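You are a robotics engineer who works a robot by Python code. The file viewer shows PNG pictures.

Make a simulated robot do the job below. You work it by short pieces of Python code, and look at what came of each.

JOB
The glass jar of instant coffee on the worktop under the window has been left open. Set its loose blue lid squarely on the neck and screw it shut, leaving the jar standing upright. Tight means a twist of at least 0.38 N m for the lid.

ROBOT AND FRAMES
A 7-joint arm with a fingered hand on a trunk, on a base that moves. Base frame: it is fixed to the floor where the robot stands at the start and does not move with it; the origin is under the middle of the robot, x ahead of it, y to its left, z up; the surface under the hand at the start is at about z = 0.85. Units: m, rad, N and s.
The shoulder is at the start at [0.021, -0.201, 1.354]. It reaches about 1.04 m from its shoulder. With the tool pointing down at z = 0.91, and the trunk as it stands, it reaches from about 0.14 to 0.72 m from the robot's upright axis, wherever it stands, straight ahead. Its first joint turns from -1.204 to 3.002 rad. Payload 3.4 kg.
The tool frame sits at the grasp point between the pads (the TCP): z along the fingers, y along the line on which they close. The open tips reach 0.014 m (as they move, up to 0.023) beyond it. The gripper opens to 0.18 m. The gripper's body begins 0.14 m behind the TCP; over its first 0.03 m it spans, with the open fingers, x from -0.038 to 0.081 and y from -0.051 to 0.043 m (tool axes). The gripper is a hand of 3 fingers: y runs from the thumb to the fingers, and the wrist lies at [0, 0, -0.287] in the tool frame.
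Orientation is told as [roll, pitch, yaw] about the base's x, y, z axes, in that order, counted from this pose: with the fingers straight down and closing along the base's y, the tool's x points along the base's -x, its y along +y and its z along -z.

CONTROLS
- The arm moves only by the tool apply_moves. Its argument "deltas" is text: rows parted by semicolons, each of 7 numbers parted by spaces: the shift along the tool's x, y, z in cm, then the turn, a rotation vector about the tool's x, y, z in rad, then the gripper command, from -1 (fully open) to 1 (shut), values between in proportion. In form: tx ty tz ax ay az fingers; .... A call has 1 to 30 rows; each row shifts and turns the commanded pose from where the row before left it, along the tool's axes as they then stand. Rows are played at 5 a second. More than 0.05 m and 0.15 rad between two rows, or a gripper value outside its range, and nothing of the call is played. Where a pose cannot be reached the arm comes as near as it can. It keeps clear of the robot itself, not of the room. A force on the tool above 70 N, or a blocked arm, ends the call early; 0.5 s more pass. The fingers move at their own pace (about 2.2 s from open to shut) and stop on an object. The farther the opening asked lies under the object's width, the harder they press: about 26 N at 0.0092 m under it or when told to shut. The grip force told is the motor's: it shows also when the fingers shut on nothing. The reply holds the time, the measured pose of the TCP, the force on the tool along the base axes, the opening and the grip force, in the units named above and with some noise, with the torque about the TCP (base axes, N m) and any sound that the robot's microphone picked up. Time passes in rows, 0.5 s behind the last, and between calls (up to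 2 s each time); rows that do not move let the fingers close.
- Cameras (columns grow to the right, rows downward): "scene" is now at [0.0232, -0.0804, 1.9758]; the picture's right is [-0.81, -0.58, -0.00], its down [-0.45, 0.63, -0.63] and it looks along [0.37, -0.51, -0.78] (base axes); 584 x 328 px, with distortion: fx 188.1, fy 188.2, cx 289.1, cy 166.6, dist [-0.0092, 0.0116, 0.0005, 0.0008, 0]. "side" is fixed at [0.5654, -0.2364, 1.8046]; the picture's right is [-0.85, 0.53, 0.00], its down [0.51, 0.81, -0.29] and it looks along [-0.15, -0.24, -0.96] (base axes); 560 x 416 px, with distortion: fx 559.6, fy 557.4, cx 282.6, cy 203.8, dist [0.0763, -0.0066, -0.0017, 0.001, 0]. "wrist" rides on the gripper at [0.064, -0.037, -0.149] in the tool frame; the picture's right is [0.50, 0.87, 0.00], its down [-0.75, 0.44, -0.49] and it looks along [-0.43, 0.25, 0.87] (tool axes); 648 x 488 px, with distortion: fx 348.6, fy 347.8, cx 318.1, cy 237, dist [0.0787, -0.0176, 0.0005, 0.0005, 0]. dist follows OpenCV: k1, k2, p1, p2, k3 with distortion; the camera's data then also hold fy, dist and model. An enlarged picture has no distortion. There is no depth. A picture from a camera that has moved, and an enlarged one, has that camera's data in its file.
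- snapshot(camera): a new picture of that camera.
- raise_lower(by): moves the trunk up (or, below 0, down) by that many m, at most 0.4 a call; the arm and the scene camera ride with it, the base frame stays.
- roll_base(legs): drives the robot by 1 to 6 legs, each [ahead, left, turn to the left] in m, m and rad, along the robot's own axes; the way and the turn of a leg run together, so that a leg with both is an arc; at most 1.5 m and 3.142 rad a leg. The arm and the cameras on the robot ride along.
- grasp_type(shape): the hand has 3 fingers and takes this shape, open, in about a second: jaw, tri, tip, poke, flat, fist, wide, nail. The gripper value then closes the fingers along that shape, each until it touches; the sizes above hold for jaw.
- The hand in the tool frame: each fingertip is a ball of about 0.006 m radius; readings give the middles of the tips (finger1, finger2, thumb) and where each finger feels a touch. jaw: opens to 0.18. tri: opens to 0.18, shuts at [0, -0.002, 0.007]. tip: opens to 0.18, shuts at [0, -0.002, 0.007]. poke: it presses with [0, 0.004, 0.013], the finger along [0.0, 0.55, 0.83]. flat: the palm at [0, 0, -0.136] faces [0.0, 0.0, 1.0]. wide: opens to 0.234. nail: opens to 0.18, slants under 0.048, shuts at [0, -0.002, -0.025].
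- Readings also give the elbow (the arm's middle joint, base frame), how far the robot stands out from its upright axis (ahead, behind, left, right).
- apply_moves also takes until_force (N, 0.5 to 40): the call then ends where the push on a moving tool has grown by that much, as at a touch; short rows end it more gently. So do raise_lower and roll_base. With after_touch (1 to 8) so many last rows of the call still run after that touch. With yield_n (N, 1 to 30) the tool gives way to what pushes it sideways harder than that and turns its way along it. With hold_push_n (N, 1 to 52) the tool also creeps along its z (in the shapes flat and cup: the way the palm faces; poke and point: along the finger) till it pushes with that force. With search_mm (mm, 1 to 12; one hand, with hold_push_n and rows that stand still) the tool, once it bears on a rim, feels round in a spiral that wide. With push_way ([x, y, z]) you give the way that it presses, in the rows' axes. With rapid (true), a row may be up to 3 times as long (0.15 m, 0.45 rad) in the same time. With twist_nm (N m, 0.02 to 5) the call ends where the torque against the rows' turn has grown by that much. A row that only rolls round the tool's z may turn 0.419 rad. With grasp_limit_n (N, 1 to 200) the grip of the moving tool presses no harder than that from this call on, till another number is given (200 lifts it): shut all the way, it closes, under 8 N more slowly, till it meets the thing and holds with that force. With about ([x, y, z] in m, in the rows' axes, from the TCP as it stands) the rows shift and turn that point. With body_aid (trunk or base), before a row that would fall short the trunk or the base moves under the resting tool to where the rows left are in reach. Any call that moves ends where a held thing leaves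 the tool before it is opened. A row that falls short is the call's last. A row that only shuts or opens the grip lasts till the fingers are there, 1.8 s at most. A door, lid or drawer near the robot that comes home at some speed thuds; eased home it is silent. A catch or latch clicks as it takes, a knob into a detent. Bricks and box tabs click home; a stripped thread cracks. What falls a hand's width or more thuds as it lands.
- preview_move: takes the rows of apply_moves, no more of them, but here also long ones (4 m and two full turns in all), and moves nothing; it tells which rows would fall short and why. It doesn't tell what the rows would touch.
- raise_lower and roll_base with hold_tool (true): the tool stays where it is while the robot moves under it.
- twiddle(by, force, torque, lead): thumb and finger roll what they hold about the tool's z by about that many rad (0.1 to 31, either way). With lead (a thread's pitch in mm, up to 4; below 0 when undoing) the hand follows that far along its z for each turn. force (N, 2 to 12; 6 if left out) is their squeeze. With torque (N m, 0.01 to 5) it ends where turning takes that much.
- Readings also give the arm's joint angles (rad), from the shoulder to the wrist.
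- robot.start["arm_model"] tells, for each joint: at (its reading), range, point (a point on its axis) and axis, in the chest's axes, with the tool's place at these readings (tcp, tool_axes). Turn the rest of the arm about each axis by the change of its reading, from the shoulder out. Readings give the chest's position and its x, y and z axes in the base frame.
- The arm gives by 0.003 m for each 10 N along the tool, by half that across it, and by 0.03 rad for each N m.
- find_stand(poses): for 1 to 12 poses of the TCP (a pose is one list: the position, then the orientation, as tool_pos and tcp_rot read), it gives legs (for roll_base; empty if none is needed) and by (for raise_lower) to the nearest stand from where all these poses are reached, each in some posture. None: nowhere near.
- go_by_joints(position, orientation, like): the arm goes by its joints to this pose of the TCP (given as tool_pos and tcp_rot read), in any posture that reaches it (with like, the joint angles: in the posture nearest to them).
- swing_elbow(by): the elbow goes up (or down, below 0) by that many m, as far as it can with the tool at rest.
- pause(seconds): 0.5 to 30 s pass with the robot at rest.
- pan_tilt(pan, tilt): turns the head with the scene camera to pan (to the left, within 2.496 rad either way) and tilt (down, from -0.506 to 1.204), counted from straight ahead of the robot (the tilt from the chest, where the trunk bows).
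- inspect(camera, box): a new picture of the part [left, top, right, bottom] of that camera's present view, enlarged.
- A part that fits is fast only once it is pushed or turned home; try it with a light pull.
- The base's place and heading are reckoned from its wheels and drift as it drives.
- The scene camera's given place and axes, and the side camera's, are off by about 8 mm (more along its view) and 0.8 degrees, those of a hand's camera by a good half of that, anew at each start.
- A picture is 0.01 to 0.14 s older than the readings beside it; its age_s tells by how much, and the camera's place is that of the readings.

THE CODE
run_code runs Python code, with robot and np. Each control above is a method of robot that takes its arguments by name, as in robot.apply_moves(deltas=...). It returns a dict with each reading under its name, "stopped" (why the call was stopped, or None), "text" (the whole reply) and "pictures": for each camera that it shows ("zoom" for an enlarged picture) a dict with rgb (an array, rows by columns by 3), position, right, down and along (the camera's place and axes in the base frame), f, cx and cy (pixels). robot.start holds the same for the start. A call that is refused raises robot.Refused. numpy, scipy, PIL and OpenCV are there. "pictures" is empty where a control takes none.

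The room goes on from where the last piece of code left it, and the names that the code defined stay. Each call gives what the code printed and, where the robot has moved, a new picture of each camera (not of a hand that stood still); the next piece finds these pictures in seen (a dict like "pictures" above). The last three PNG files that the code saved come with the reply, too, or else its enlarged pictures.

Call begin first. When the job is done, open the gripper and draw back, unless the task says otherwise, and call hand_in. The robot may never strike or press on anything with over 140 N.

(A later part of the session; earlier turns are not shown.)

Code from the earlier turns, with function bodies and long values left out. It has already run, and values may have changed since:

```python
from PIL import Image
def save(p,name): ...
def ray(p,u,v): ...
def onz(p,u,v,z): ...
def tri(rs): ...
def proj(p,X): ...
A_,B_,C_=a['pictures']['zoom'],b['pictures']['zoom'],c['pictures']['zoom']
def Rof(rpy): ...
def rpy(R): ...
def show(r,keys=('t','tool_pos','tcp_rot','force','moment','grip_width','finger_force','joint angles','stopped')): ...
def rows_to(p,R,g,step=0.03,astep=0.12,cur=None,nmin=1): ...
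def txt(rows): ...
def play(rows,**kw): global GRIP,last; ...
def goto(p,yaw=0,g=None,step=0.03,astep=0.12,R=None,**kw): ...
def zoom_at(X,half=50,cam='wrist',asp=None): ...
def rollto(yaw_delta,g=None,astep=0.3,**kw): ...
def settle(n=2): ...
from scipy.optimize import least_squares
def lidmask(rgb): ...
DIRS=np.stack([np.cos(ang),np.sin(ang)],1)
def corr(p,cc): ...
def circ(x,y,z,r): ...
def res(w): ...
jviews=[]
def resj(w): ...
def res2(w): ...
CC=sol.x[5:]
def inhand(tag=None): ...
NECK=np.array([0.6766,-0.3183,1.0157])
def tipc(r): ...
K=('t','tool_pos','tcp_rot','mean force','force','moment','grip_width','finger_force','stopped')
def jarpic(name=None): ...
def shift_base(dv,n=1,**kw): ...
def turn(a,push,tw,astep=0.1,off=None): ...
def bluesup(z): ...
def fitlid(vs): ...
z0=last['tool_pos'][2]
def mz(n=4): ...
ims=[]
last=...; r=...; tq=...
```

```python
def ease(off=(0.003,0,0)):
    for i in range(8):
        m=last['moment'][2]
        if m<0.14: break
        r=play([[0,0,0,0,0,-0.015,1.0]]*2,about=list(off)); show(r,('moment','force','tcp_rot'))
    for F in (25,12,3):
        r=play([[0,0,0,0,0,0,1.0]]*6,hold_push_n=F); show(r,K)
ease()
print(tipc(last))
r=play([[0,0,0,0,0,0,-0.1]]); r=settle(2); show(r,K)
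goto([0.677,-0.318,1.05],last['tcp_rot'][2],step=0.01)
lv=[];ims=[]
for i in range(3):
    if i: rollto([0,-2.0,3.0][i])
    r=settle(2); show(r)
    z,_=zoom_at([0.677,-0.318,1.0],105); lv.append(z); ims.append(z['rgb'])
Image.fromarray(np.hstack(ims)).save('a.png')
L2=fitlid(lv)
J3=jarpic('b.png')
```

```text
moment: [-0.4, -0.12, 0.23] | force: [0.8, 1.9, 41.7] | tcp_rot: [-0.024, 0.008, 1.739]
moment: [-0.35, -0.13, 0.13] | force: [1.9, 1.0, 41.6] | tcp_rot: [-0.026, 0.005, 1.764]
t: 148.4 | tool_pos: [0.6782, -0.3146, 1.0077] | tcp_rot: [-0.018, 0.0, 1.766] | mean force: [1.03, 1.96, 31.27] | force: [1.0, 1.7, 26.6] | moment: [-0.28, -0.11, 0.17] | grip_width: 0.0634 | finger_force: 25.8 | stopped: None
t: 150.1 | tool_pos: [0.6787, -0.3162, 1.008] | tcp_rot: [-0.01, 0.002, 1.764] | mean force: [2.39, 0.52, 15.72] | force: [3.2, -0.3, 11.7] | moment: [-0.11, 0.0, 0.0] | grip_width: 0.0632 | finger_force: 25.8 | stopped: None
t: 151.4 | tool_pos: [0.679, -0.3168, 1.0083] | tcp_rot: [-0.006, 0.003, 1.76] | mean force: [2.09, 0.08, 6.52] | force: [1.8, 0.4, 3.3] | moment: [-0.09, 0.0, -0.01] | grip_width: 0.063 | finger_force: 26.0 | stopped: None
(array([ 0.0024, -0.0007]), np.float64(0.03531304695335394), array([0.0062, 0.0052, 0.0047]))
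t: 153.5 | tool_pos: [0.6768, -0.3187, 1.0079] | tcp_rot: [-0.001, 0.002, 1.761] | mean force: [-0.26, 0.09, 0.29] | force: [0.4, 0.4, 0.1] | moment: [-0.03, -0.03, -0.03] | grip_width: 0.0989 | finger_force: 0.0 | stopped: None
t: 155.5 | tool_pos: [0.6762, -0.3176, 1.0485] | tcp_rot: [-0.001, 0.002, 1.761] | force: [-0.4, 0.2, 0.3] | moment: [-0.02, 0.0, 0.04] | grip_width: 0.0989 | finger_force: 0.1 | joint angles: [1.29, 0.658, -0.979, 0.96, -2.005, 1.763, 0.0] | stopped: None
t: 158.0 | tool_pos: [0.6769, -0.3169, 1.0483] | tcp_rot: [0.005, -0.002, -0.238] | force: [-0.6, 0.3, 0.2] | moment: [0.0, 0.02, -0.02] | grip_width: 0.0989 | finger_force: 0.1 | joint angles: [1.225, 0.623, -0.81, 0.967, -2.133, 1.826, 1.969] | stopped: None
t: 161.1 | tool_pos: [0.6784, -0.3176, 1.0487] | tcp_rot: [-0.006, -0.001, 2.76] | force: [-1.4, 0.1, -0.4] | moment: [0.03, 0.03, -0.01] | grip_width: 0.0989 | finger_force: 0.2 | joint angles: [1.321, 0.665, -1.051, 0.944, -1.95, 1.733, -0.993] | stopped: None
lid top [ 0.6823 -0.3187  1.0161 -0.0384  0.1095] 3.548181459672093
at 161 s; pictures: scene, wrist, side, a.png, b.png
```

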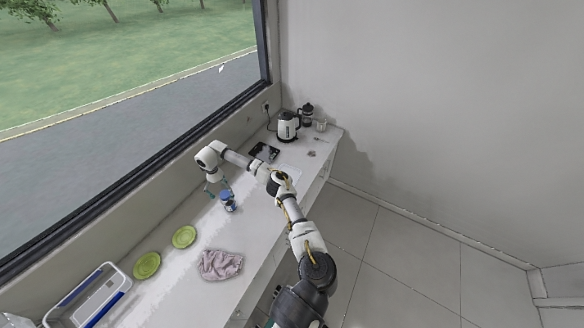

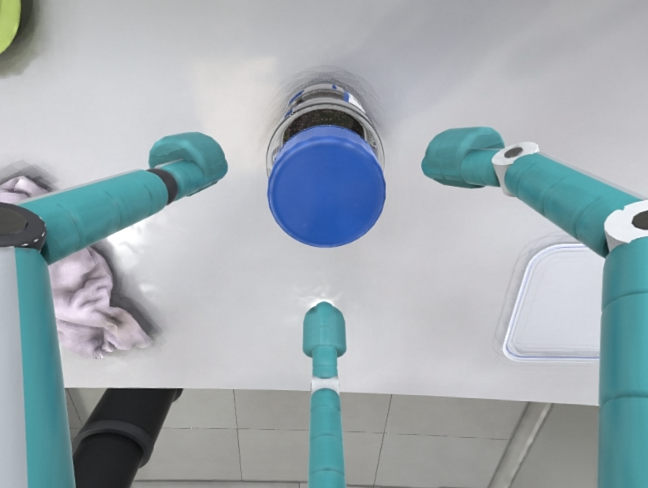

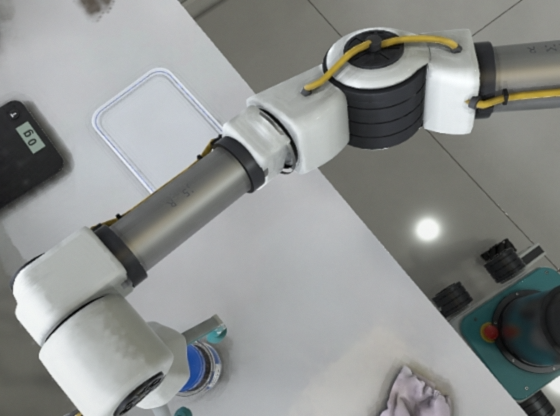

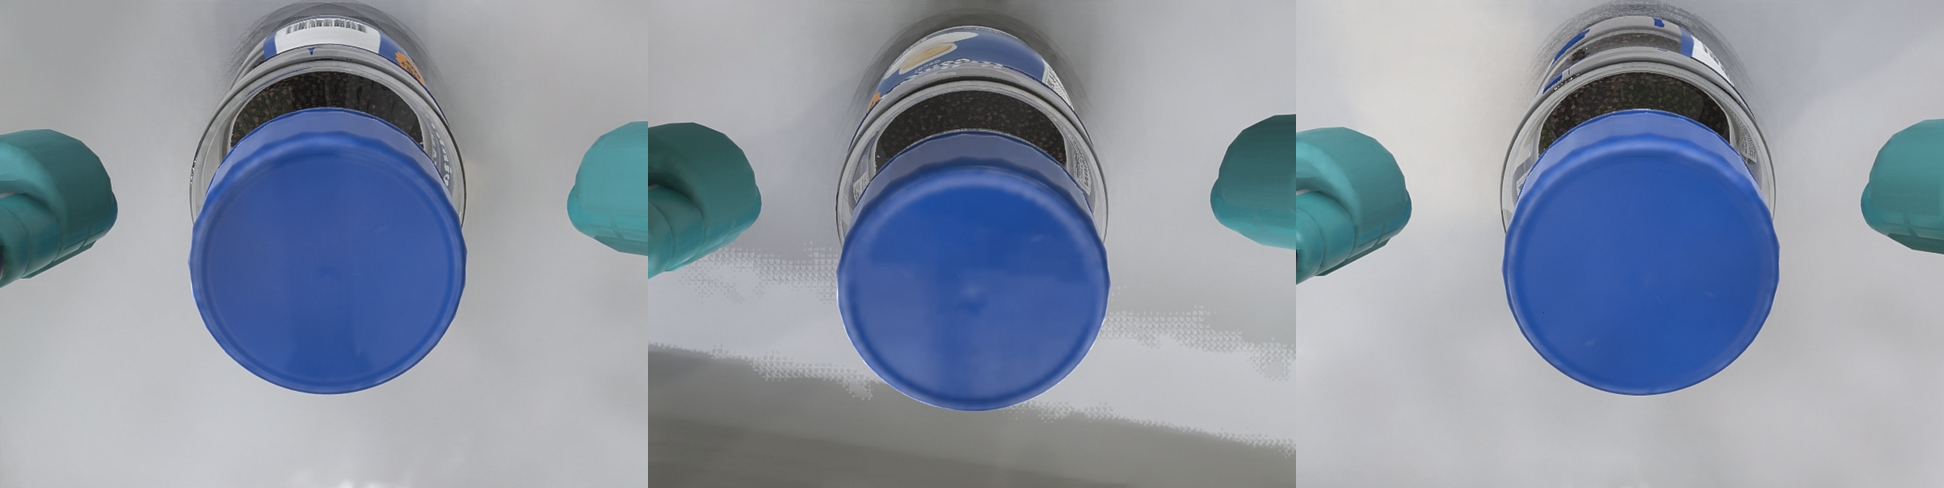

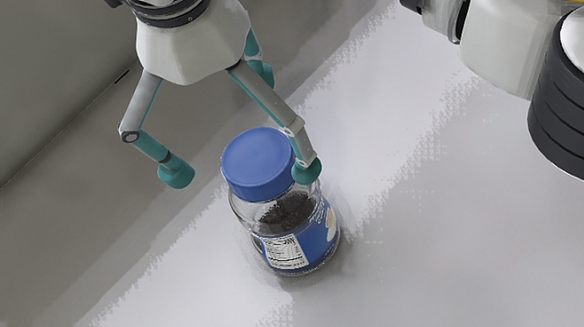

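```python
def fitlid0(vs):
    S=[bluesup(z) for z in vs]
    def f(w):
        L=np.vstack([circ(0,0,0,w[3]),circ(0,0,-0.0242,w[3])])+w[:3]
        return np.concatenate([(proj(corr(z,CC),L)@DIRS.T).max(0)-s for z,s in zip(vs,S)])
    s=least_squares(f,[0.6766,-0.3183,1.014,0.0325],x_scale=.001,loss='soft_l1')
    print('lid top',s.x,np.sqrt(np.mean(s.fun**2))); return s.x
L2=fitlid0(lv)
YAW=last['tcp_rot'][2]
goto([L2[0],L2[1],1.02],YAW,step=0.008); show(settle())
goto([L2[0],L2[1],1.0115],YAW,step=0.005); show(settle())
r=play([[0,0,0,0,0,0,0.18]]*2)
r=play([[0,0,0,0,0,0,1.0]]*4,grasp_limit_n=8); show(r,K+('touch',)); print(tipc(r))
r=play([[0,0,0,0,0,0,1.0]]*4,grasp_limit_n=200); show(r,K+('touch',)); print(tipc(r))
z0=last['tool_pos'][2]
for F in (10,20,30,38,45):
    r=play([[0,0,0,0,0,0,1.0]]*5,hold_push_n=F); show(r,K)
    if r['stopped'] or z0-r['tool_pos'][2]>0.007 or np.hypot(*r['mean force'][:2])>6: break
print(tipc(r),r.get('touch'))
```

```text
lid top [ 0.6805 -0.3191  1.0163  0.0324] 3.9923393844931088
t: 163.1 | tool_pos: [0.6786, -0.318, 1.0205] | tcp_rot: [0.006, 0.003, 2.755] | force: [-0.3, -0.2, -0.2] | moment: [-0.02, 0.0, 0.01] | grip_width: 0.0989 | finger_force: 0.0 | joint angles: [1.29, 0.658, -1.065, 0.93, -1.962, 1.691, -0.997] | stopped: None
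t: 164.4 | tool_pos: [0.6806, -0.3201, 1.0116] | tcp_rot: [0.0, -0.006, 2.766] | force: [1.2, -0.9, -0.3] | moment: [-0.01, 0.02, 0.01] | grip_width: 0.0989 | finger_force: 0.0 | joint angles: [1.281, 0.649, -1.065, 0.901, -1.958, 1.677, -1.023] | stopped: None
t: 167.0 | tool_pos: [0.6806, -0.3199, 1.0114] | tcp_rot: [0.0, -0.006, 2.766] | mean force: [0.03, 0.37, -0.05] | force: [0.1, 0.4, 0.4] | moment: [0.01, 0.01, 0.03] | grip_width: 0.0617 | finger_force: 8.3 | stopped: None | touch: [[0.0285, 0.0156, 0.0067], [-0.0281, 0.0156, 0.0072], [0.0014, -0.0332, 0.0059]]
(array([-0.0001, -0.0011]), np.float64(0.03647462454492775), array([0.0066, 0.0065, 0.0055]))
t: 167.9 | tool_pos: [0.6807, -0.3201, 1.0113] | tcp_rot: [0.0, -0.006, 2.766] | mean force: [0.3, 0.49, 0.05] | force: [0.3, 0.5, 0.1] | moment: [-0.03, 0.01, 0.03] | grip_width: 0.0607 | finger_force: 26.4 | stopped: None | touch: [[0.0282, 0.0175, 0.0071], [-0.0283, 0.0173, 0.0075], [0.0, -0.0324, 0.0067]]
(array([-0.0005,  0.0001]), np.float64(0.03551729243170609), array([0.0076, 0.0065, 0.0059]))
t: 169.2 | tool_pos: [0.6813, -0.319, 1.0098] | tcp_rot: [0.001, 0.0, 2.764] | mean force: [-0.36, 0.45, 7.4] | force: [-0.1, 0.6, 9.9] | moment: [-0.12, 0.04, -0.04] | grip_width: 0.0605 | finger_force: 26.5 | stopped: None
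t: 170.3 | tool_pos: [0.6813, -0.3176, 1.0099] | tcp_rot: [-0.001, 0.002, 2.764] | mean force: [-1.67, 0.83, 15.69] | force: [-2.5, 1.0, 19.1] | moment: [-0.16, 0.09, 0.04] | grip_width: 0.0604 | finger_force: 25.9 | stopped: None
t: 171.5 | tool_pos: [0.6815, -0.3182, 1.0084] | tcp_rot: [-0.006, 0.005, 2.768] | mean force: [-1.89, 0.54, 26.05] | force: [-1.7, -0.3, 30.5] | moment: [-0.17, 0.1, 0.01] | grip_width: 0.0608 | finger_force: 26.6 | stopped: None
t: 172.7 | tool_pos: [0.682, -0.318, 1.0074] | tcp_rot: [-0.008, 0.009, 2.767] | mean force: [-1.17, -0.84, 34.18] | force: [-1.2, -1.8, 37.0] | moment: [-0.14, 0.08, 0.05] | grip_width: 0.0611 | finger_force: 26.3 | stopped: None
t: 173.9 | tool_pos: [0.6812, -0.3181, 1.0074] | tcp_rot: [-0.009, 0.012, 2.767] | mean force: [-0.94, -1.36, 41.44] | force: [-0.8, -1.8, 44.8] | moment: [-0.17, 0.11, 0.01] | grip_width: 0.0617 | finger_force: 26.3 | stopped: None
(array([0.0001, 0.0016]), np.float64(0.03499555471160626), array([0.0058, 0.005 , 0.0048])) [[0.0284, 0.018, 0.0054], [-0.0281, 0.0166, 0.0048], [0.0006, -0.0313, 0.0046]]
at 174 s; pictures: scene, wrist, side
```

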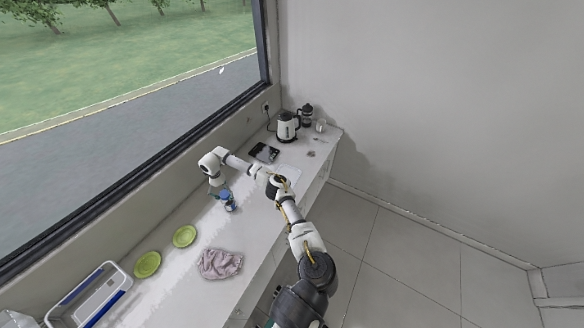

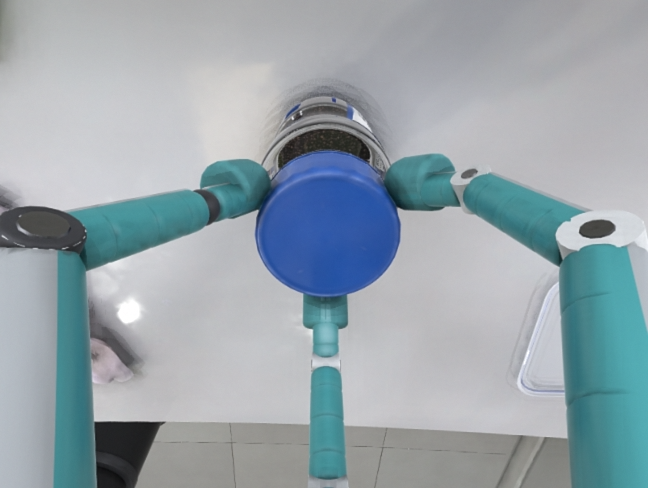

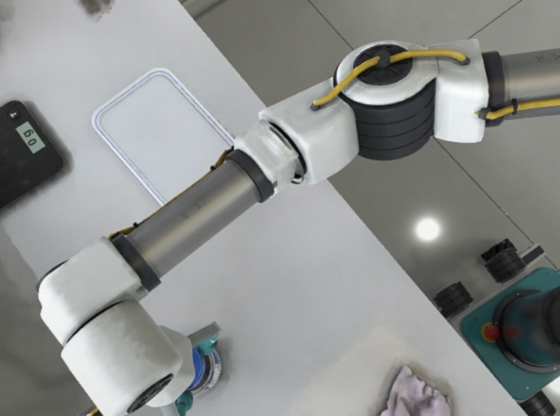

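```python
ims=[jarpic()['rgb'][90:300,170:400]];tq=0.0
for i in range(6):
    r=turn(0.06,46,max(0.05,0.58-tq),astep=0.02,off=[0.0,0.001,0]); tq=r['moment'][2]
    print('   ',r['fingertips'])
    ims.append(jarpic()['rgb'][90:300,170:400])
    if r['stopped'] or tq>0.54 or r['tool_pos'][2]<1.002 or np.hypot(*r['force'][:2])>7: break
print('mean moment',mz(3)); last=robot.pause(seconds=0.5); print(last['text'])
Image.fromarray(np.hstack(ims)).save('a.png')
```

```text
t: 174.9 | tool_pos: [0.6819, -0.3172, 1.008] | tcp_rot: [-0.008, 0.011, 2.715] | mean force: None | force: [-2.8, -0.5, 45.5] | moment: [-0.24, -0.01, 0.19] | grip_width: 0.0617 | finger_force: 26.1 | stopped: None | joint angles: [1.271, 0.639, -1.065, 0.871, -1.963, 1.642, -0.99]
    [[0.0318, 0.0184, 0.006], [-0.0293, 0.02, 0.005], [0.0001, -0.0334, 0.0048]]
t: 175.9 | tool_pos: [0.6814, -0.3171, 1.0068] | tcp_rot: [-0.008, 0.015, 2.659] | mean force: None | force: [-3.9, 0.7, 45.0] | moment: [-0.2, -0.09, 0.35] | grip_width: 0.0619 | finger_force: 26.3 | stopped: None | joint angles: [1.267, 0.641, -1.061, 0.881, -1.965, 1.641, -0.927]
    [[0.034, 0.0169, 0.0056], [-0.0264, 0.0211, 0.0044], [0.0002, -0.0326, 0.0043]]
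t: 177.2 | tool_pos: [0.6817, -0.3165, 1.0071] | tcp_rot: [-0.015, 0.02, 2.595] | mean force: None | force: [-4.6, 2.6, 44.3] | moment: [-0.21, -0.11, 0.38] | grip_width: 0.0623 | finger_force: 26.4 | stopped: None | joint angles: [1.262, 0.646, -1.056, 0.89, -1.967, 1.635, -0.862]
    [[0.0348, 0.0162, 0.0066], [-0.0256, 0.0227, 0.0041], [0.0002, -0.0326, 0.0043]]
t: 178.3 | tool_pos: [0.6809, -0.3147, 1.0056] | tcp_rot: [-0.013, 0.019, 2.542] | mean force: None | force: [-4.3, 2.9, 46.1] | moment: [-0.23, -0.18, 0.39] | grip_width: 0.0625 | finger_force: 26.0 | stopped: None | joint angles: [1.264, 0.641, -1.056, 0.883, -1.97, 1.635, -0.81]
    [[0.0359, 0.0158, 0.0059], [-0.0255, 0.022, 0.0036], [0.0002, -0.0326, 0.0043]]
t: 179.3 | tool_pos: [0.6823, -0.3138, 1.006] | tcp_rot: [-0.016, 0.022, 2.481] | mean force: None | force: [-2.4, 3.5, 45.6] | moment: [-0.21, -0.21, 0.41] | grip_width: 0.0628 | finger_force: 26.2 | stopped: None | joint angles: [1.262, 0.642, -1.054, 0.888, -1.976, 1.634, -0.747]
    [[0.037, 0.0148, 0.0054], [-0.0252, 0.0214, 0.0041], [0.0006, -0.0348, 0.0043]]
t: 180.4 | tool_pos: [0.6829, -0.3141, 1.0066] | tcp_rot: [-0.018, 0.017, 2.416] | mean force: None | force: [-1.9, 5.0, 47.3] | moment: [-0.29, -0.25, 0.44] | grip_width: 0.063 | finger_force: 25.8 | stopped: None | joint angles: [1.26, 0.641, -1.049, 0.881, -1.974, 1.634, -0.689]
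    [[0.0367, 0.0141, 0.005], [-0.0252, 0.0214, 0.0041], [0.0006, -0.0348, 0.0043]]
mean moment [-0.2967 -0.2467  0.4267]
t: 182.4
tool_pos: [0.683, -0.3141, 1.0066]
tcp_rot: [-0.018, 0.017, 2.415]
force: [-1.0, 4.4, 45.2]
mean force: [-2.29, 4.31, 45.92]
moment: [-0.32, -0.21, 0.42]
grip_width: 0.0633
finger_force: 25.6
shape: tri
fingertips: [[0.0367, 0.0141, 0.005], [-0.0252, 0.0214, 0.0041], [0.0006, -0.0348, 0.0043]]
touch: [[0.0335, 0.0128, 0.0067], [-0.0211, 0.0211, 0.0036], [0.001, -0.0319, 0.0045]]
joint angles: [1.26, 0.639, -1.049, 0.881, -1.976, 1.634, -0.688]
elbow: [0.3342, -0.4063, 1.2707]
trunk travel left (down, up): [-0.463, 0.079]
robot x, y, heading: [-0.0011, -0.0005, 0.002]
stands out: [0.777, 0.256, 0.239, 0.488]
chest position: [-0.0033, 0.0012, 1.3573]
chest axes: [[1.0, 0.0, 0.0007], [0.0, 1.0, -0.0007], [-0.0007, 0.0007, 1.0]]
head pan, tilt: [-0.948, 0.885]
at 182 s; pictures: scene, wrist, side, a.png
```

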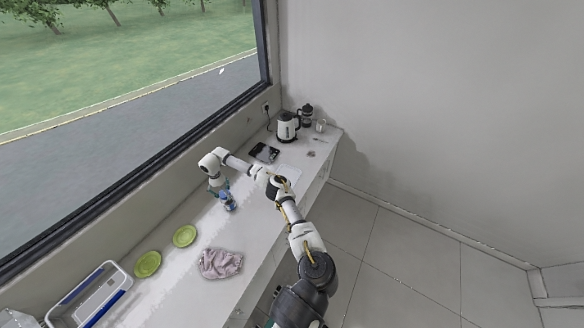

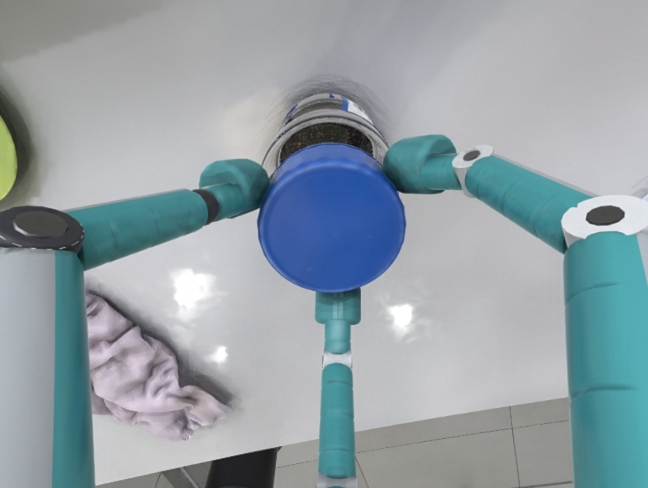

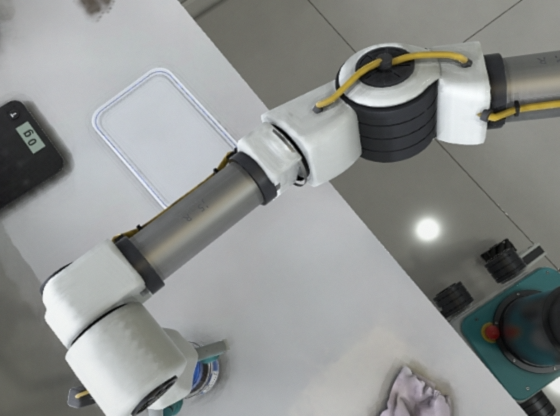

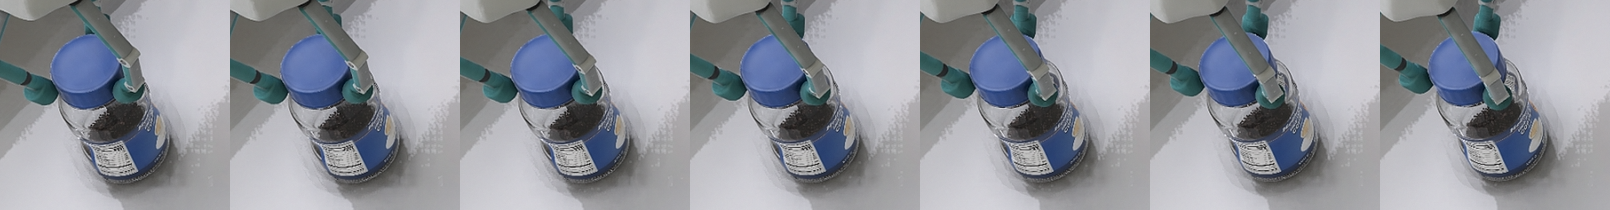

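```python
def cop(r):
    F=np.array(r.get('mean force') or r['force']);M=np.array(r['moment']);h=r['tool_pos'][2]-0.85
    c=np.array([(-h*F[0]-M[1])/F[2],(M[0]-h*F[1])/F[2]])
    o=(Rof(r['tcp_rot'])@np.array([*tipc(r)[0],0]))[:2]
    return c-o
def recentre(F=46,tol=0.007):
    for k in range(4):
        c=cop(last); print('   cop',c,last['force'],last['moment'])
        if np.linalg.norm(c)<tol: break
        dv=-c*0.07; dv*=min(1,0.0012/np.linalg.norm(dv))
        t=Rof(last['tcp_rot']).T@np.array([*dv,0])*100
        play([[t[0],t[1],0,0,0,0,1.0]]+[[0,0,0,0,0,0,1.0]]*2,hold_push_n=F)
recentre()
ims=[jarpic()['rgb'][90:300,170:400]];tq=last['moment'][2]
for i in range(4):
    if last['tool_pos'][2]<1.002: break
    r=turn(0.05,46,max(0.05,0.60-tq),astep=0.025,off=[*tipc(last)[0],0]); tq=r['moment'][2]
    print('   ',r['fingertips'])
    ims.append(jarpic()['rgb'][90:300,170:400])
    if r['stopped'] or tq>0.55 or np.hypot(*r['force'][:2])>7: break
    recentre()
print('mean moment',mz(3)); last=robot.pause(seconds=0.5); print(last['text'])
Image.fromarray(np.hstack(ims)).save('a.png')
```

```text
cop [ 0.01   -0.0187] [-1.0, 4.4, 45.2] [-0.32, -0.21, 0.42]
   cop [ 0.0066 -0.0134] [-1.3, 3.0, 46.3] [-0.31, -0.27, 0.37]
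   cop [ 0.0029 -0.0094] [-0.1, 1.5, 46.2] [-0.3, -0.29, 0.34]
   cop [ 0.002  -0.0064] [1.1, 1.0, 46.8] [-0.34, -0.29, 0.3]
t: 185.6 | tool_pos: [0.6821, -0.3131, 1.0051] | tcp_rot: [-0.017, 0.022, 2.369] | mean force: None | force: [-0.7, 2.8, 45.0] | moment: [-0.33, -0.29, 0.38] | grip_width: 0.0631 | finger_force: 26.0 | stopped: None | joint angles: [1.257, 0.642, -1.049, 0.899, -1.981, 1.635, -0.628]
    [[0.0386, 0.0126, 0.0063], [-0.0211, 0.0231, 0.0028], [0.0006, -0.0348, 0.0043]]
   cop [ 0.0049 -0.013 ] [-0.7, 2.8, 45.0] [-0.33, -0.29, 0.38]
   cop [ 0.0075 -0.005 ] [-2.5, 0.7, 46.3] [-0.31, -0.33, 0.39]
   cop [ 0.003  -0.0033] [0.7, -0.1, 46.7] [-0.29, -0.35, 0.32]
t: 188.0 | tool_pos: [0.6807, -0.3117, 1.0049] | tcp_rot: [-0.02, 0.024, 2.318] | mean force: None | force: [0.1, 1.3, 45.8] | moment: [-0.39, -0.38, 0.44] | grip_width: 0.063 | finger_force: 26.0 | stopped: None | joint angles: [1.255, 0.642, -1.047, 0.908, -1.984, 1.637, -0.567]
    [[0.0413, 0.0122, 0.006], [-0.0194, 0.0236, 0.0031], [0.0001, -0.033, 0.0059]]
   cop [ 0.0036 -0.0063] [0.1, 1.3, 45.8] [-0.39, -0.38, 0.44]
   cop [ 0.0085 -0.0026] [-2.5, 1.1, 45.2] [-0.37, -0.35, 0.43]
   cop [ 0.0054 -0.0043] [1.1, -0.4, 46.9] [-0.36, -0.39, 0.37]
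t: 190.6 | tool_pos: [0.6813, -0.3103, 1.0044] | tcp_rot: [-0.021, 0.027, 2.271] | mean force: None | force: [-2.9, 2.3, 47.2] | moment: [-0.41, -0.4, 0.51] | grip_width: 0.0621 | finger_force: 25.9 | stopped: None | joint angles: [1.253, 0.642, -1.045, 0.913, -1.986, 1.635, -0.517]
    [[0.0428, 0.0108, 0.0058], [-0.0164, 0.0251, 0.0029], [-0.0001, -0.0331, 0.0044]]
   cop [ 0.0128 -0.0087] [-2.9, 2.3, 47.2] [-0.41, -0.4, 0.51]
   cop [ 0.0064 -0.0059] [0.0, 1.4, 45.6] [-0.44, -0.43, 0.44]
   cop [ 0.0033 -0.0042] [0.9, 0.6, 46.5] [-0.46, -0.4, 0.42]
t: 193.6 | tool_pos: [0.6868, -0.3118, 1.0074] | tcp_rot: [-0.026, 0.029, 2.227] | mean force: None | force: [-1.8, 1.4, 12.6] | moment: [-0.2, 0.17, 0.07] | grip_width: 0.0622 | finger_force: 26.0 | stopped: stopped in row 2: the torque grew by the amount asked; the commanded pose is now the measured one | joint angles: [1.258, 0.653, -1.045, 0.946, -1.986, 1.642, -0.454]
    [[0.0392, 0.0136, 0.0062], [-0.0215, 0.0229, 0.0033], [-0.0002, -0.0341, 0.0051]]
mean moment [-0.2067  0.04   -0.1633]
t: 195.6
tool_pos: [0.6847, -0.3114, 1.0056]
tcp_rot: [-0.027, 0.03, 2.214]
force: [-2.3, 0.2, 10.8]
mean force: [-1.75, 0.47, 10.56]
moment: [-0.19, -0.07, -0.14]
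grip_width: 0.0618
finger_force: 26.3
shape: tri
fingertips: [[0.0431, 0.0096, 0.0065], [-0.0158, 0.0252, 0.0035], [-0.0002, -0.0341, 0.0051]]
touch: [[0.04, 0.0084, 0.0055], [-0.0143, 0.0241, 0.0028], [0.0008, -0.0304, 0.0041]]
joint angles: [1.255, 0.654, -1.045, 0.951, -1.986, 1.642, -0.44]
elbow: [0.3329, -0.4107, 1.2731]
trunk travel left (down, up): [-0.463, 0.079]
robot x, y, heading: [-0.0011, -0.0005, 0.002]
stands out: [0.771, 0.256, 0.239, 0.499]
chest position: [0.0037, -0.0043, 1.3575]
chest axes: [[1.0, 0.0, -0.0048], [0.0, 1.0, 0.0036], [0.0048, -0.0036, 1.0]]
head pan, tilt: [-0.948, 0.885]
at 196 s; pictures: scene, wrist, side, a.png
```

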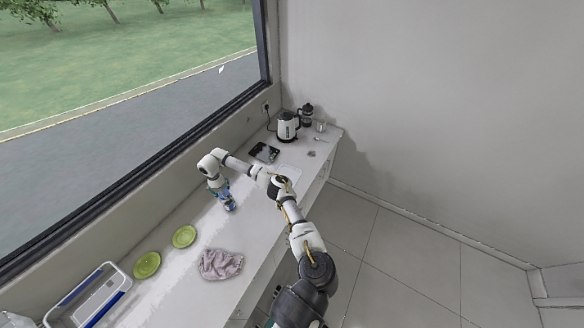

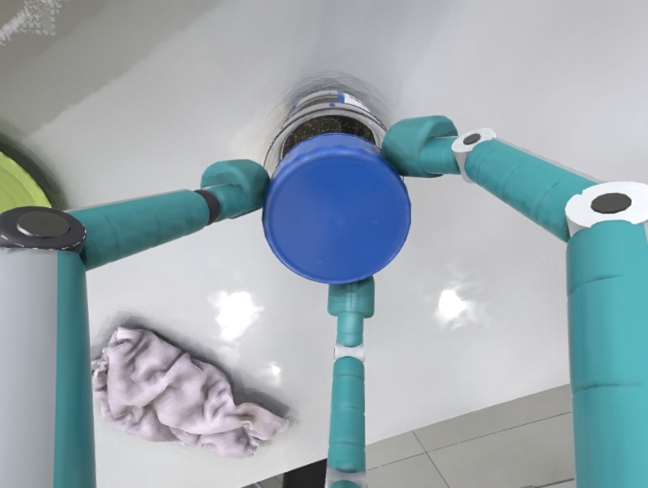

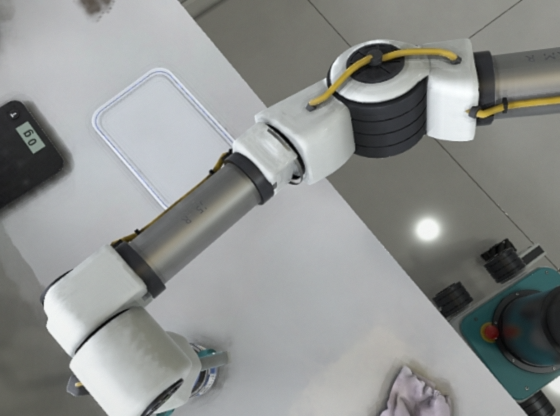

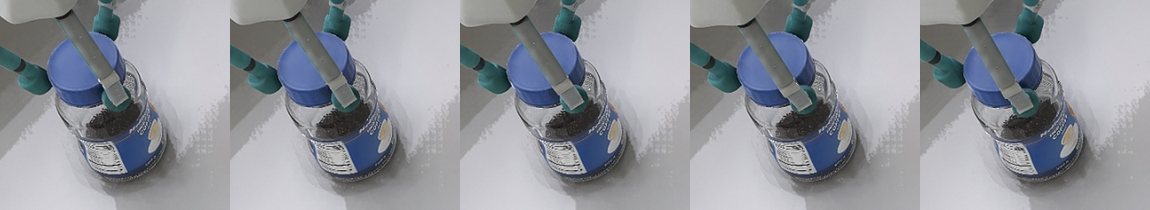

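```python
r=play([[0,0,-0.1,0,0,0.008,1.0]]*2,about=[*tipc(last)[0],0]); show(r,K)
r=play([[0,0,0,0,0,0,1.0]]*3,grasp_limit_n=6); show(r,K)
r=play([[0,0,0,0,0,0,-0.15]]); r=settle(2); show(r,K)
p=np.array(r['tool_pos'])
goto([p[0],p[1],1.05],last['tcp_rot'][2],step=0.01)
goto([0.68,-0.318,1.05],2.76,step=0.01)
lv2=lv; lv=[];ims=[]
for i in range(3):
    if i: rollto([0,-1.5,-1.5][i])
    r=settle(2); show(r)
    z,_=zoom_at([0.68,-0.318,1.0],105); lv.append(z); ims.append(z['rgb'])
Image.fromarray(np.hstack(ims)).save('a.png')
L3=fitlid0(lv)
J4=jarpic('b.png')
```

```text
t: 196.3 | tool_pos: [0.6851, -0.3122, 1.0071] | tcp_rot: [-0.027, 0.025, 2.205] | mean force: None | force: [-2.9, 0.2, 8.7] | moment: [-0.19, -0.05, -0.06] | grip_width: 0.0608 | finger_force: 25.9 | stopped: None
t: 197.5 | tool_pos: [0.6868, -0.3118, 1.0077] | tcp_rot: [-0.029, 0.024, 2.212] | mean force: [-1.42, -0.01, 8.72] | force: [-0.4, -1.0, 8.5] | moment: [-0.1, -0.07, 0.17] | grip_width: 0.0606 | finger_force: 6.4 | stopped: None
t: 200.4 | tool_pos: [0.6862, -0.3128, 1.0091] | tcp_rot: [-0.029, 0.024, 2.212] | mean force: [-0.19, -0.11, 0.29] | force: [-0.2, -0.1, 0.8] | moment: [0.02, -0.02, -0.04] | grip_width: 0.1025 | finger_force: 0.1 | stopped: None
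t: 204.0 | tool_pos: [0.6785, -0.3204, 1.0497] | tcp_rot: [0.003, -0.004, 2.759] | force: [-0.1, -0.1, 0.4] | moment: [-0.02, 0.02, -0.03] | grip_width: 0.1025 | finger_force: 0.0 | joint angles: [1.34, 0.665, -1.086, 0.927, -1.929, 1.726, -0.997] | stopped: None
t: 206.3 | tool_pos: [0.6801, -0.3192, 1.0485] | tcp_rot: [0.003, 0.002, 1.261] | force: [-0.3, -0.4, -0.4] | moment: [0.0, 0.01, 0.0] | grip_width: 0.1025 | finger_force: 0.1 | joint angles: [1.295, 0.646, -0.976, 0.935, -2.016, 1.768, 0.489] | stopped: None
t: 208.6 | tool_pos: [0.6783, -0.3203, 1.049] | tcp_rot: [-0.007, 0.0, -0.24] | force: [-0.7, 0.7, -0.1] | moment: [0.01, 0.0, -0.01] | grip_width: 0.1025 | finger_force: 0.1 | joint angles: [1.255, 0.632, -0.876, 0.953, -2.093, 1.805, 1.977] | stopped: None
lid top [ 0.689  -0.3175  1.0148  0.0327] 5.3071925615452
at 209 s; pictures: scene, wrist, side, a.png, b.png
```

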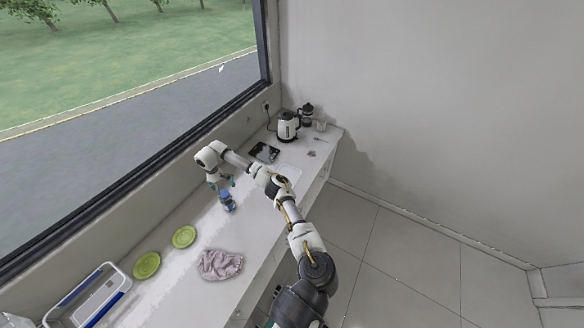

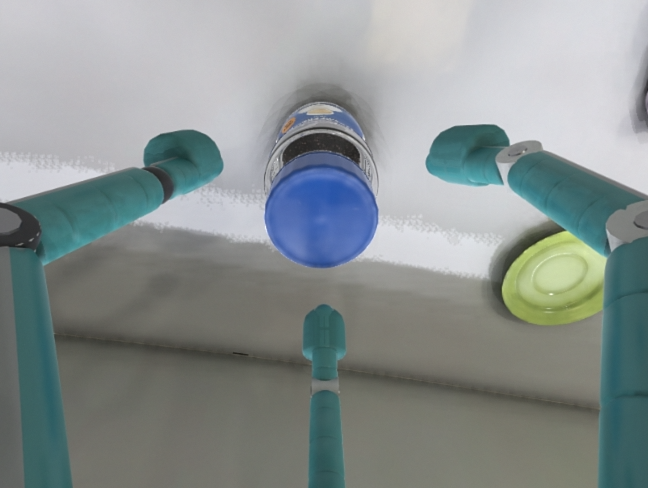

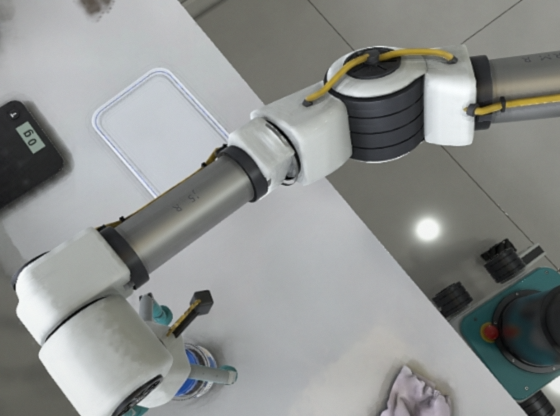

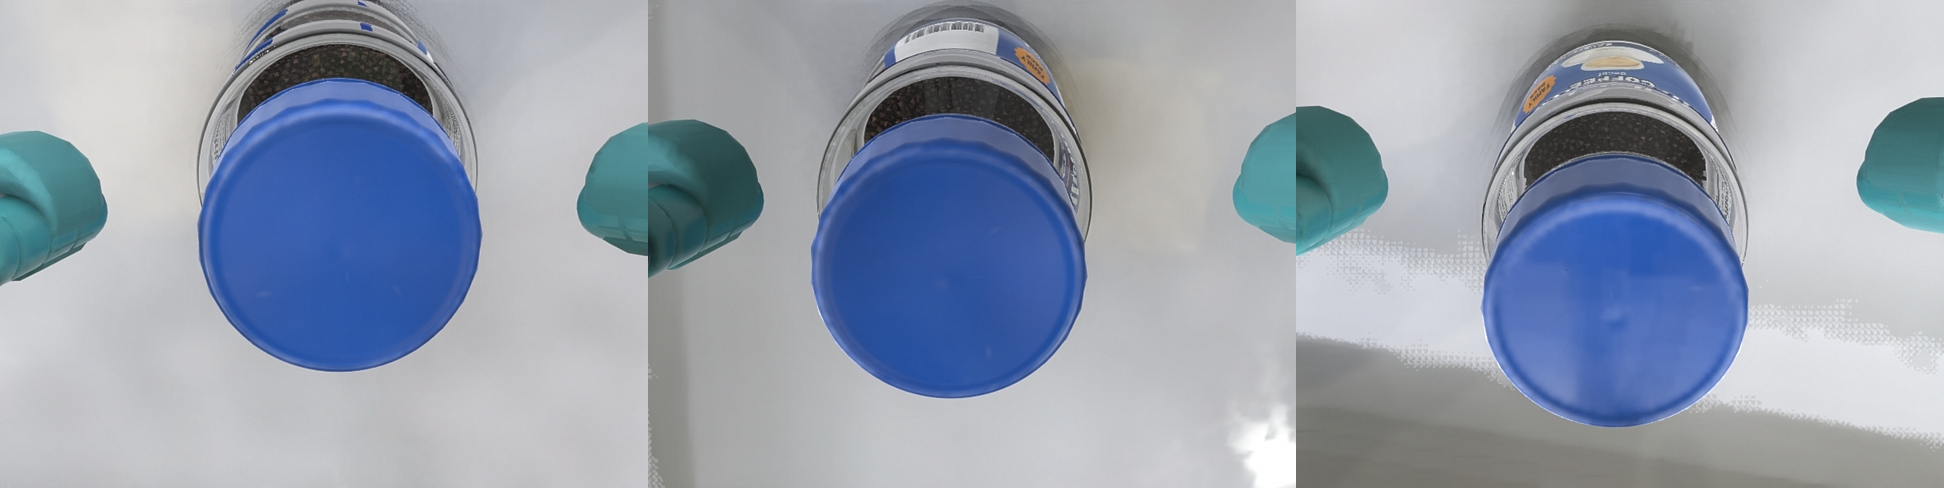

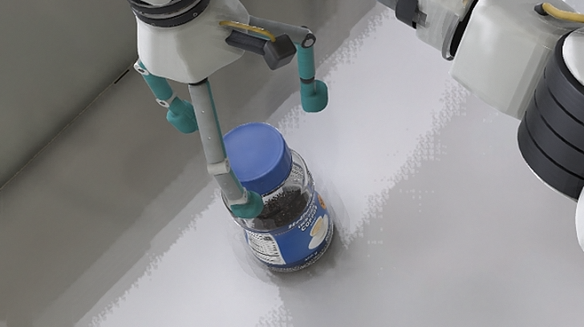

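```python
def az(p,u,v,c,rad):
    o,d=ray(corr(p,CC),u,v); oc=o[:2]-np.array(c[:2])
    A=d[:2]@d[:2];B=2*oc@d[:2];C=oc@oc-rad**2
    t=(-B-np.sqrt(B*B-4*A*C))/(2*A); X=o+t*d
    return np.degrees(np.arctan2(X[1]-c[1],X[0]-c[0])),X[2]
for rad in (0.033,0.036,0.039):
    print(rad,az(jviews[1][0],368,38,NECK,rad),az(lv[1],383,65,L3,rad),az(lv[2],245,95,L3,rad))
```

```text
code29:5: RuntimeWarning: invalid value encountered in sqrt
  t=(-B-np.sqrt(B*B-4*A*C))/(2*A); X=o+t*d
0.033 (np.float64(-45.99803194892521), np.float64(0.8293137969575091)) (np.float64(nan), np.float64(nan)) (np.float64(nan), np.float64(nan))
0.036 (np.float64(-39.82716609638714), np.float64(0.8675752455647056)) (np.float64(nan), np.float64(nan)) (np.float64(-104.22996649231874), np.float64(0.8441791335453288))
0.039 (np.float64(-35.136117127143635), np.float64(0.9019777896646703)) (np.float64(-123.60154294309928), np.float64(0.883584938378121)) (np.float64(-118.98970107432528), np.float64(0.8917383375947316))
at 209 s; pictures: none, as the robot has not moved
```

```python
YAW=last['tcp_rot'][2]
goto([L3[0],L3[1],1.025],YAW,step=0.008); show(settle())
goto([L3[0],L3[1],1.0105],YAW,step=0.005); show(settle())
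r=play([[0,0,0,0,0,0,0.16]]*2)
r=play([[0,0,0,0,0,0,1.0]]*4,grasp_limit_n=6); show(r,K+('touch',)); print(tipc(r))
r=play([[0,0,0,0,0,0,1.0]]*4,grasp_limit_n=20); show(r,K+('touch',)); print(tipc(r))
zs=r['tool_pos'][2]
r=play([[0,0,-0.2,0,0,0,1.0]]*4+[[0,0,0,0,0,0,1.0]]*4); show(r,K+('touch',)); print(tipc(r))
jarpic('a.png')
```

```text
t: 210.4 | tool_pos: [0.6899, -0.3167, 1.0247] | tcp_rot: [0.007, 0.001, -0.238] | force: [0.7, 0.0, -0.8] | moment: [-0.02, 0.0, 0.01] | grip_width: 0.1025 | finger_force: 0.0 | joint angles: [1.243, 0.599, -0.881, 0.876, -2.103, 1.749, 1.941] | stopped: None
t: 212.0 | tool_pos: [0.6884, -0.3168, 1.0109] | tcp_rot: [-0.004, 0.003, -0.239] | force: [-0.1, -0.5, 0.1] | moment: [-0.01, 0.0, 0.05] | grip_width: 0.1025 | finger_force: 0.0 | joint angles: [1.225, 0.597, -0.89, 0.878, -2.11, 1.733, 1.948] | stopped: None
t: 214.8 | tool_pos: [0.6873, -0.3175, 1.0103] | tcp_rot: [-0.004, 0.003, -0.239] | mean force: [0.07, -0.12, -0.06] | force: [-0.1, -0.4, 0.5] | moment: [0.0, 0.01, 0.04] | grip_width: 0.0612 | finger_force: 6.1 | stopped: None | touch: [[0.026, 0.0148, 0.0068], [-0.0307, 0.0169, 0.0072], [-0.0004, -0.0331, 0.0066]]
(array([-0.002 , -0.0006]), np.float64(0.03664376202203681), array([0.0065, 0.0071, 0.008 ]))
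t: 215.7 | tool_pos: [0.6872, -0.3174, 1.01] | tcp_rot: [-0.002, 0.002, -0.239] | mean force: [-0.2, -0.35, 0.16] | force: [-0.3, 0.1, 0.1] | moment: [0.06, -0.01, 0.02] | grip_width: 0.0603 | finger_force: 20.3 | stopped: None | touch: [[0.0268, 0.0156, 0.0074], [-0.0297, 0.0168, 0.0072], [0.0002, -0.0327, 0.0055]]
(array([-0.0016, -0.0002]), np.float64(0.03551773095610382), array([0.0071, 0.0069, 0.0059]))
t: 217.4 | tool_pos: [0.688, -0.3181, 1.019] | tcp_rot: [-0.004, 0.003, -0.239] | mean force: [0.04, -0.11, -5.36] | force: [0.0, -0.5, -5.1] | moment: [0.01, -0.03, 0.03] | grip_width: 0.0603 | finger_force: 20.1 | stopped: None | touch: [[0.0256, 0.015, 0.0069], [-0.029, 0.0172, 0.0065], [0.0001, -0.0334, 0.0065]]
(array([-0.0021, -0.0005]), np.float64(0.035275884707069785), array([0.0076, 0.0069, 0.0059]))
at 217 s; pictures: scene, wrist, side, a.png
```

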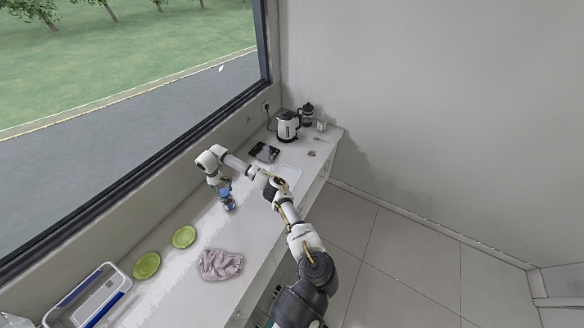

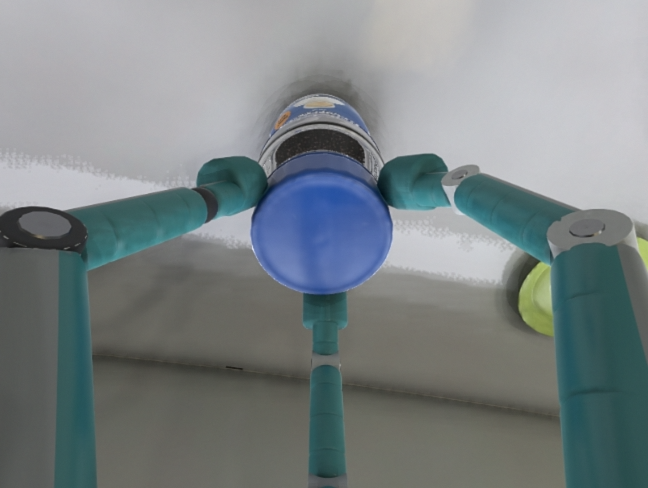

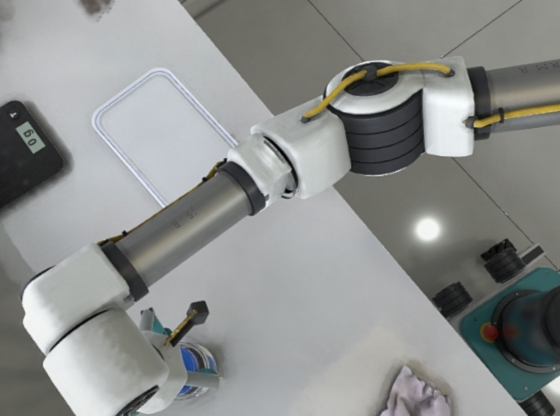

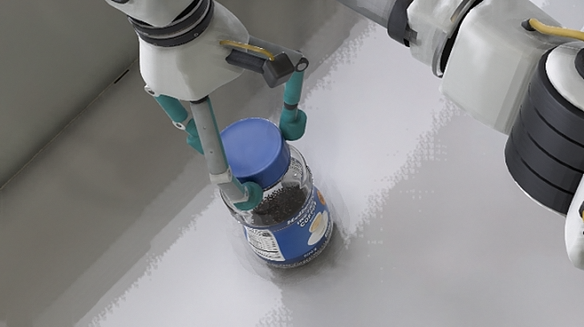

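```python
Y2=YAW+1.46
Pp=NECK-Rof([0,0,Y2])@np.array([-0.002,-0.0005,0])
r=goto([Pp[0],Pp[1],1.019],Y2,astep=0.08); r=settle(3); show(r,K); print(tipc(r))
r=play([[0,0,0.1,0,0,0,1.0]]*14,until_force=5.5); show(r,K)
r=settle(3); show(r,K)
```

```text
t: 222.5 | tool_pos: [0.6749, -0.3198, 1.0182] | tcp_rot: [-0.006, 0.0, 1.216] | mean force: [-0.13, -0.08, -5.79] | force: [0.5, 0.0, -5.9] | moment: [0.03, 0.02, -0.02] | grip_width: 0.0609 | finger_force: 20.0 | stopped: None
(array([-0.0022, -0.0005]), np.float64(0.03532747788657289), array([0.0076, 0.0066, 0.0059]))
t: 225.6 | tool_pos: [0.6755, -0.3201, 1.0099] | tcp_rot: [-0.008, 0.001, 1.213] | mean force: None | force: [0.2, 0.5, -2.4] | moment: [0.03, 0.01, 0.01] | grip_width: 0.0614 | finger_force: 19.8 | stopped: stopped in row 13: the force on the tool changed by as much as was asked; the commanded pose now lies on the row's line, as far along as the tool got
t: 226.3 | tool_pos: [0.6756, -0.3202, 1.0099] | tcp_rot: [-0.008, 0.001, 1.213] | mean force: [0.97, 0.45, -2.2] | force: [1.1, 1.0, -2.4] | moment: [0.0, -0.01, 0.02] | grip_width: 0.0614 | finger_force: 19.9 | stopped: None
at 226 s; pictures: scene, wrist, side
```

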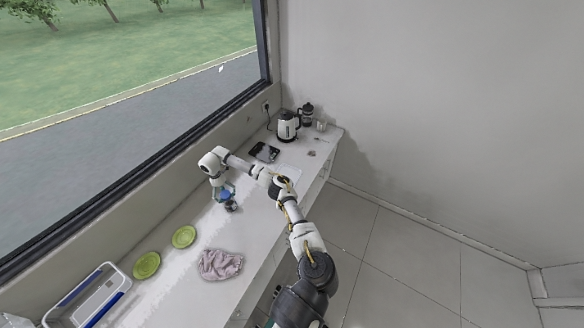

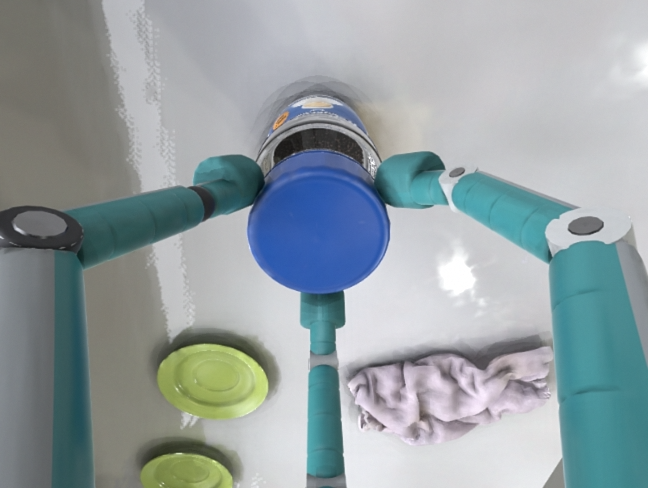

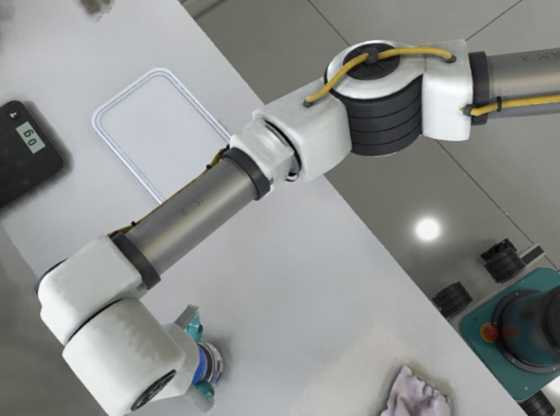

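```python
r=play([[0,0,0.05,0,0,0,1.0]]*2+[[0,0,0,0,0,0,1.0]]*3); show(r,K)
r=play([[0,0,0,0,0,0,-0.2]]); r=settle(2); show(r,K)
p=np.array(r['tool_pos'])
goto([p[0],p[1],1.08],last['tcp_rot'][2],step=0.012)
goto([0.46,-0.47,1.08],0.55,g=-1.0)
r=goto([0.46,-0.47,0.97],0.55,step=0.02); r=settle(); show(r)
Jc=np.array([0.6766,-0.3183,0.95])
z,_=zoom_at(Jc,85,'wrist'); save(z,'a.png')
z=robot.inspect(camera='side',box=[140,310,260,410])['pictures']['zoom']
Image.fromarray(np.hstack([A_['rgb'],z['rgb']])).save('b.png')
z=robot.inspect(camera='scene',box=[205,175,290,230])['pictures']['zoom']
Image.fromarray(np.hstack([C_['rgb'],z['rgb']])).save('c.png')
```

```text
t: 227.5 | tool_pos: [0.6772, -0.3189, 1.0109] | tcp_rot: [-0.004, 0.002, 1.214] | mean force: [-0.13, 0.7, -1.43] | force: [0.3, 0.2, -0.8] | moment: [0.01, 0.0, -0.04] | grip_width: 0.0614 | finger_force: 20.2 | stopped: None
t: 229.9 | tool_pos: [0.6771, -0.3185, 1.0105] | tcp_rot: [-0.006, 0.001, 1.213] | mean force: [-0.16, 0.32, -0.11] | force: [0.1, -0.8, -0.7] | moment: [-0.01, 0.01, 0.0] | grip_width: 0.106 | finger_force: 0.1 | stopped: None
t: 236.4 | tool_pos: [0.457, -0.4674, 0.9681] | tcp_rot: [-0.002, 0.002, 0.556] | force: [0.6, -0.1, 0.1] | moment: [0.02, 0.0, 0.04] | grip_width: 0.1786 | finger_force: 0.0 | joint angles: [0.812, 1.333, -0.899, 1.606, -1.744, 1.499, 1.237] | stopped: None
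at 236 s; pictures: scene, wrist, side, a.png, b.png, c.png
```

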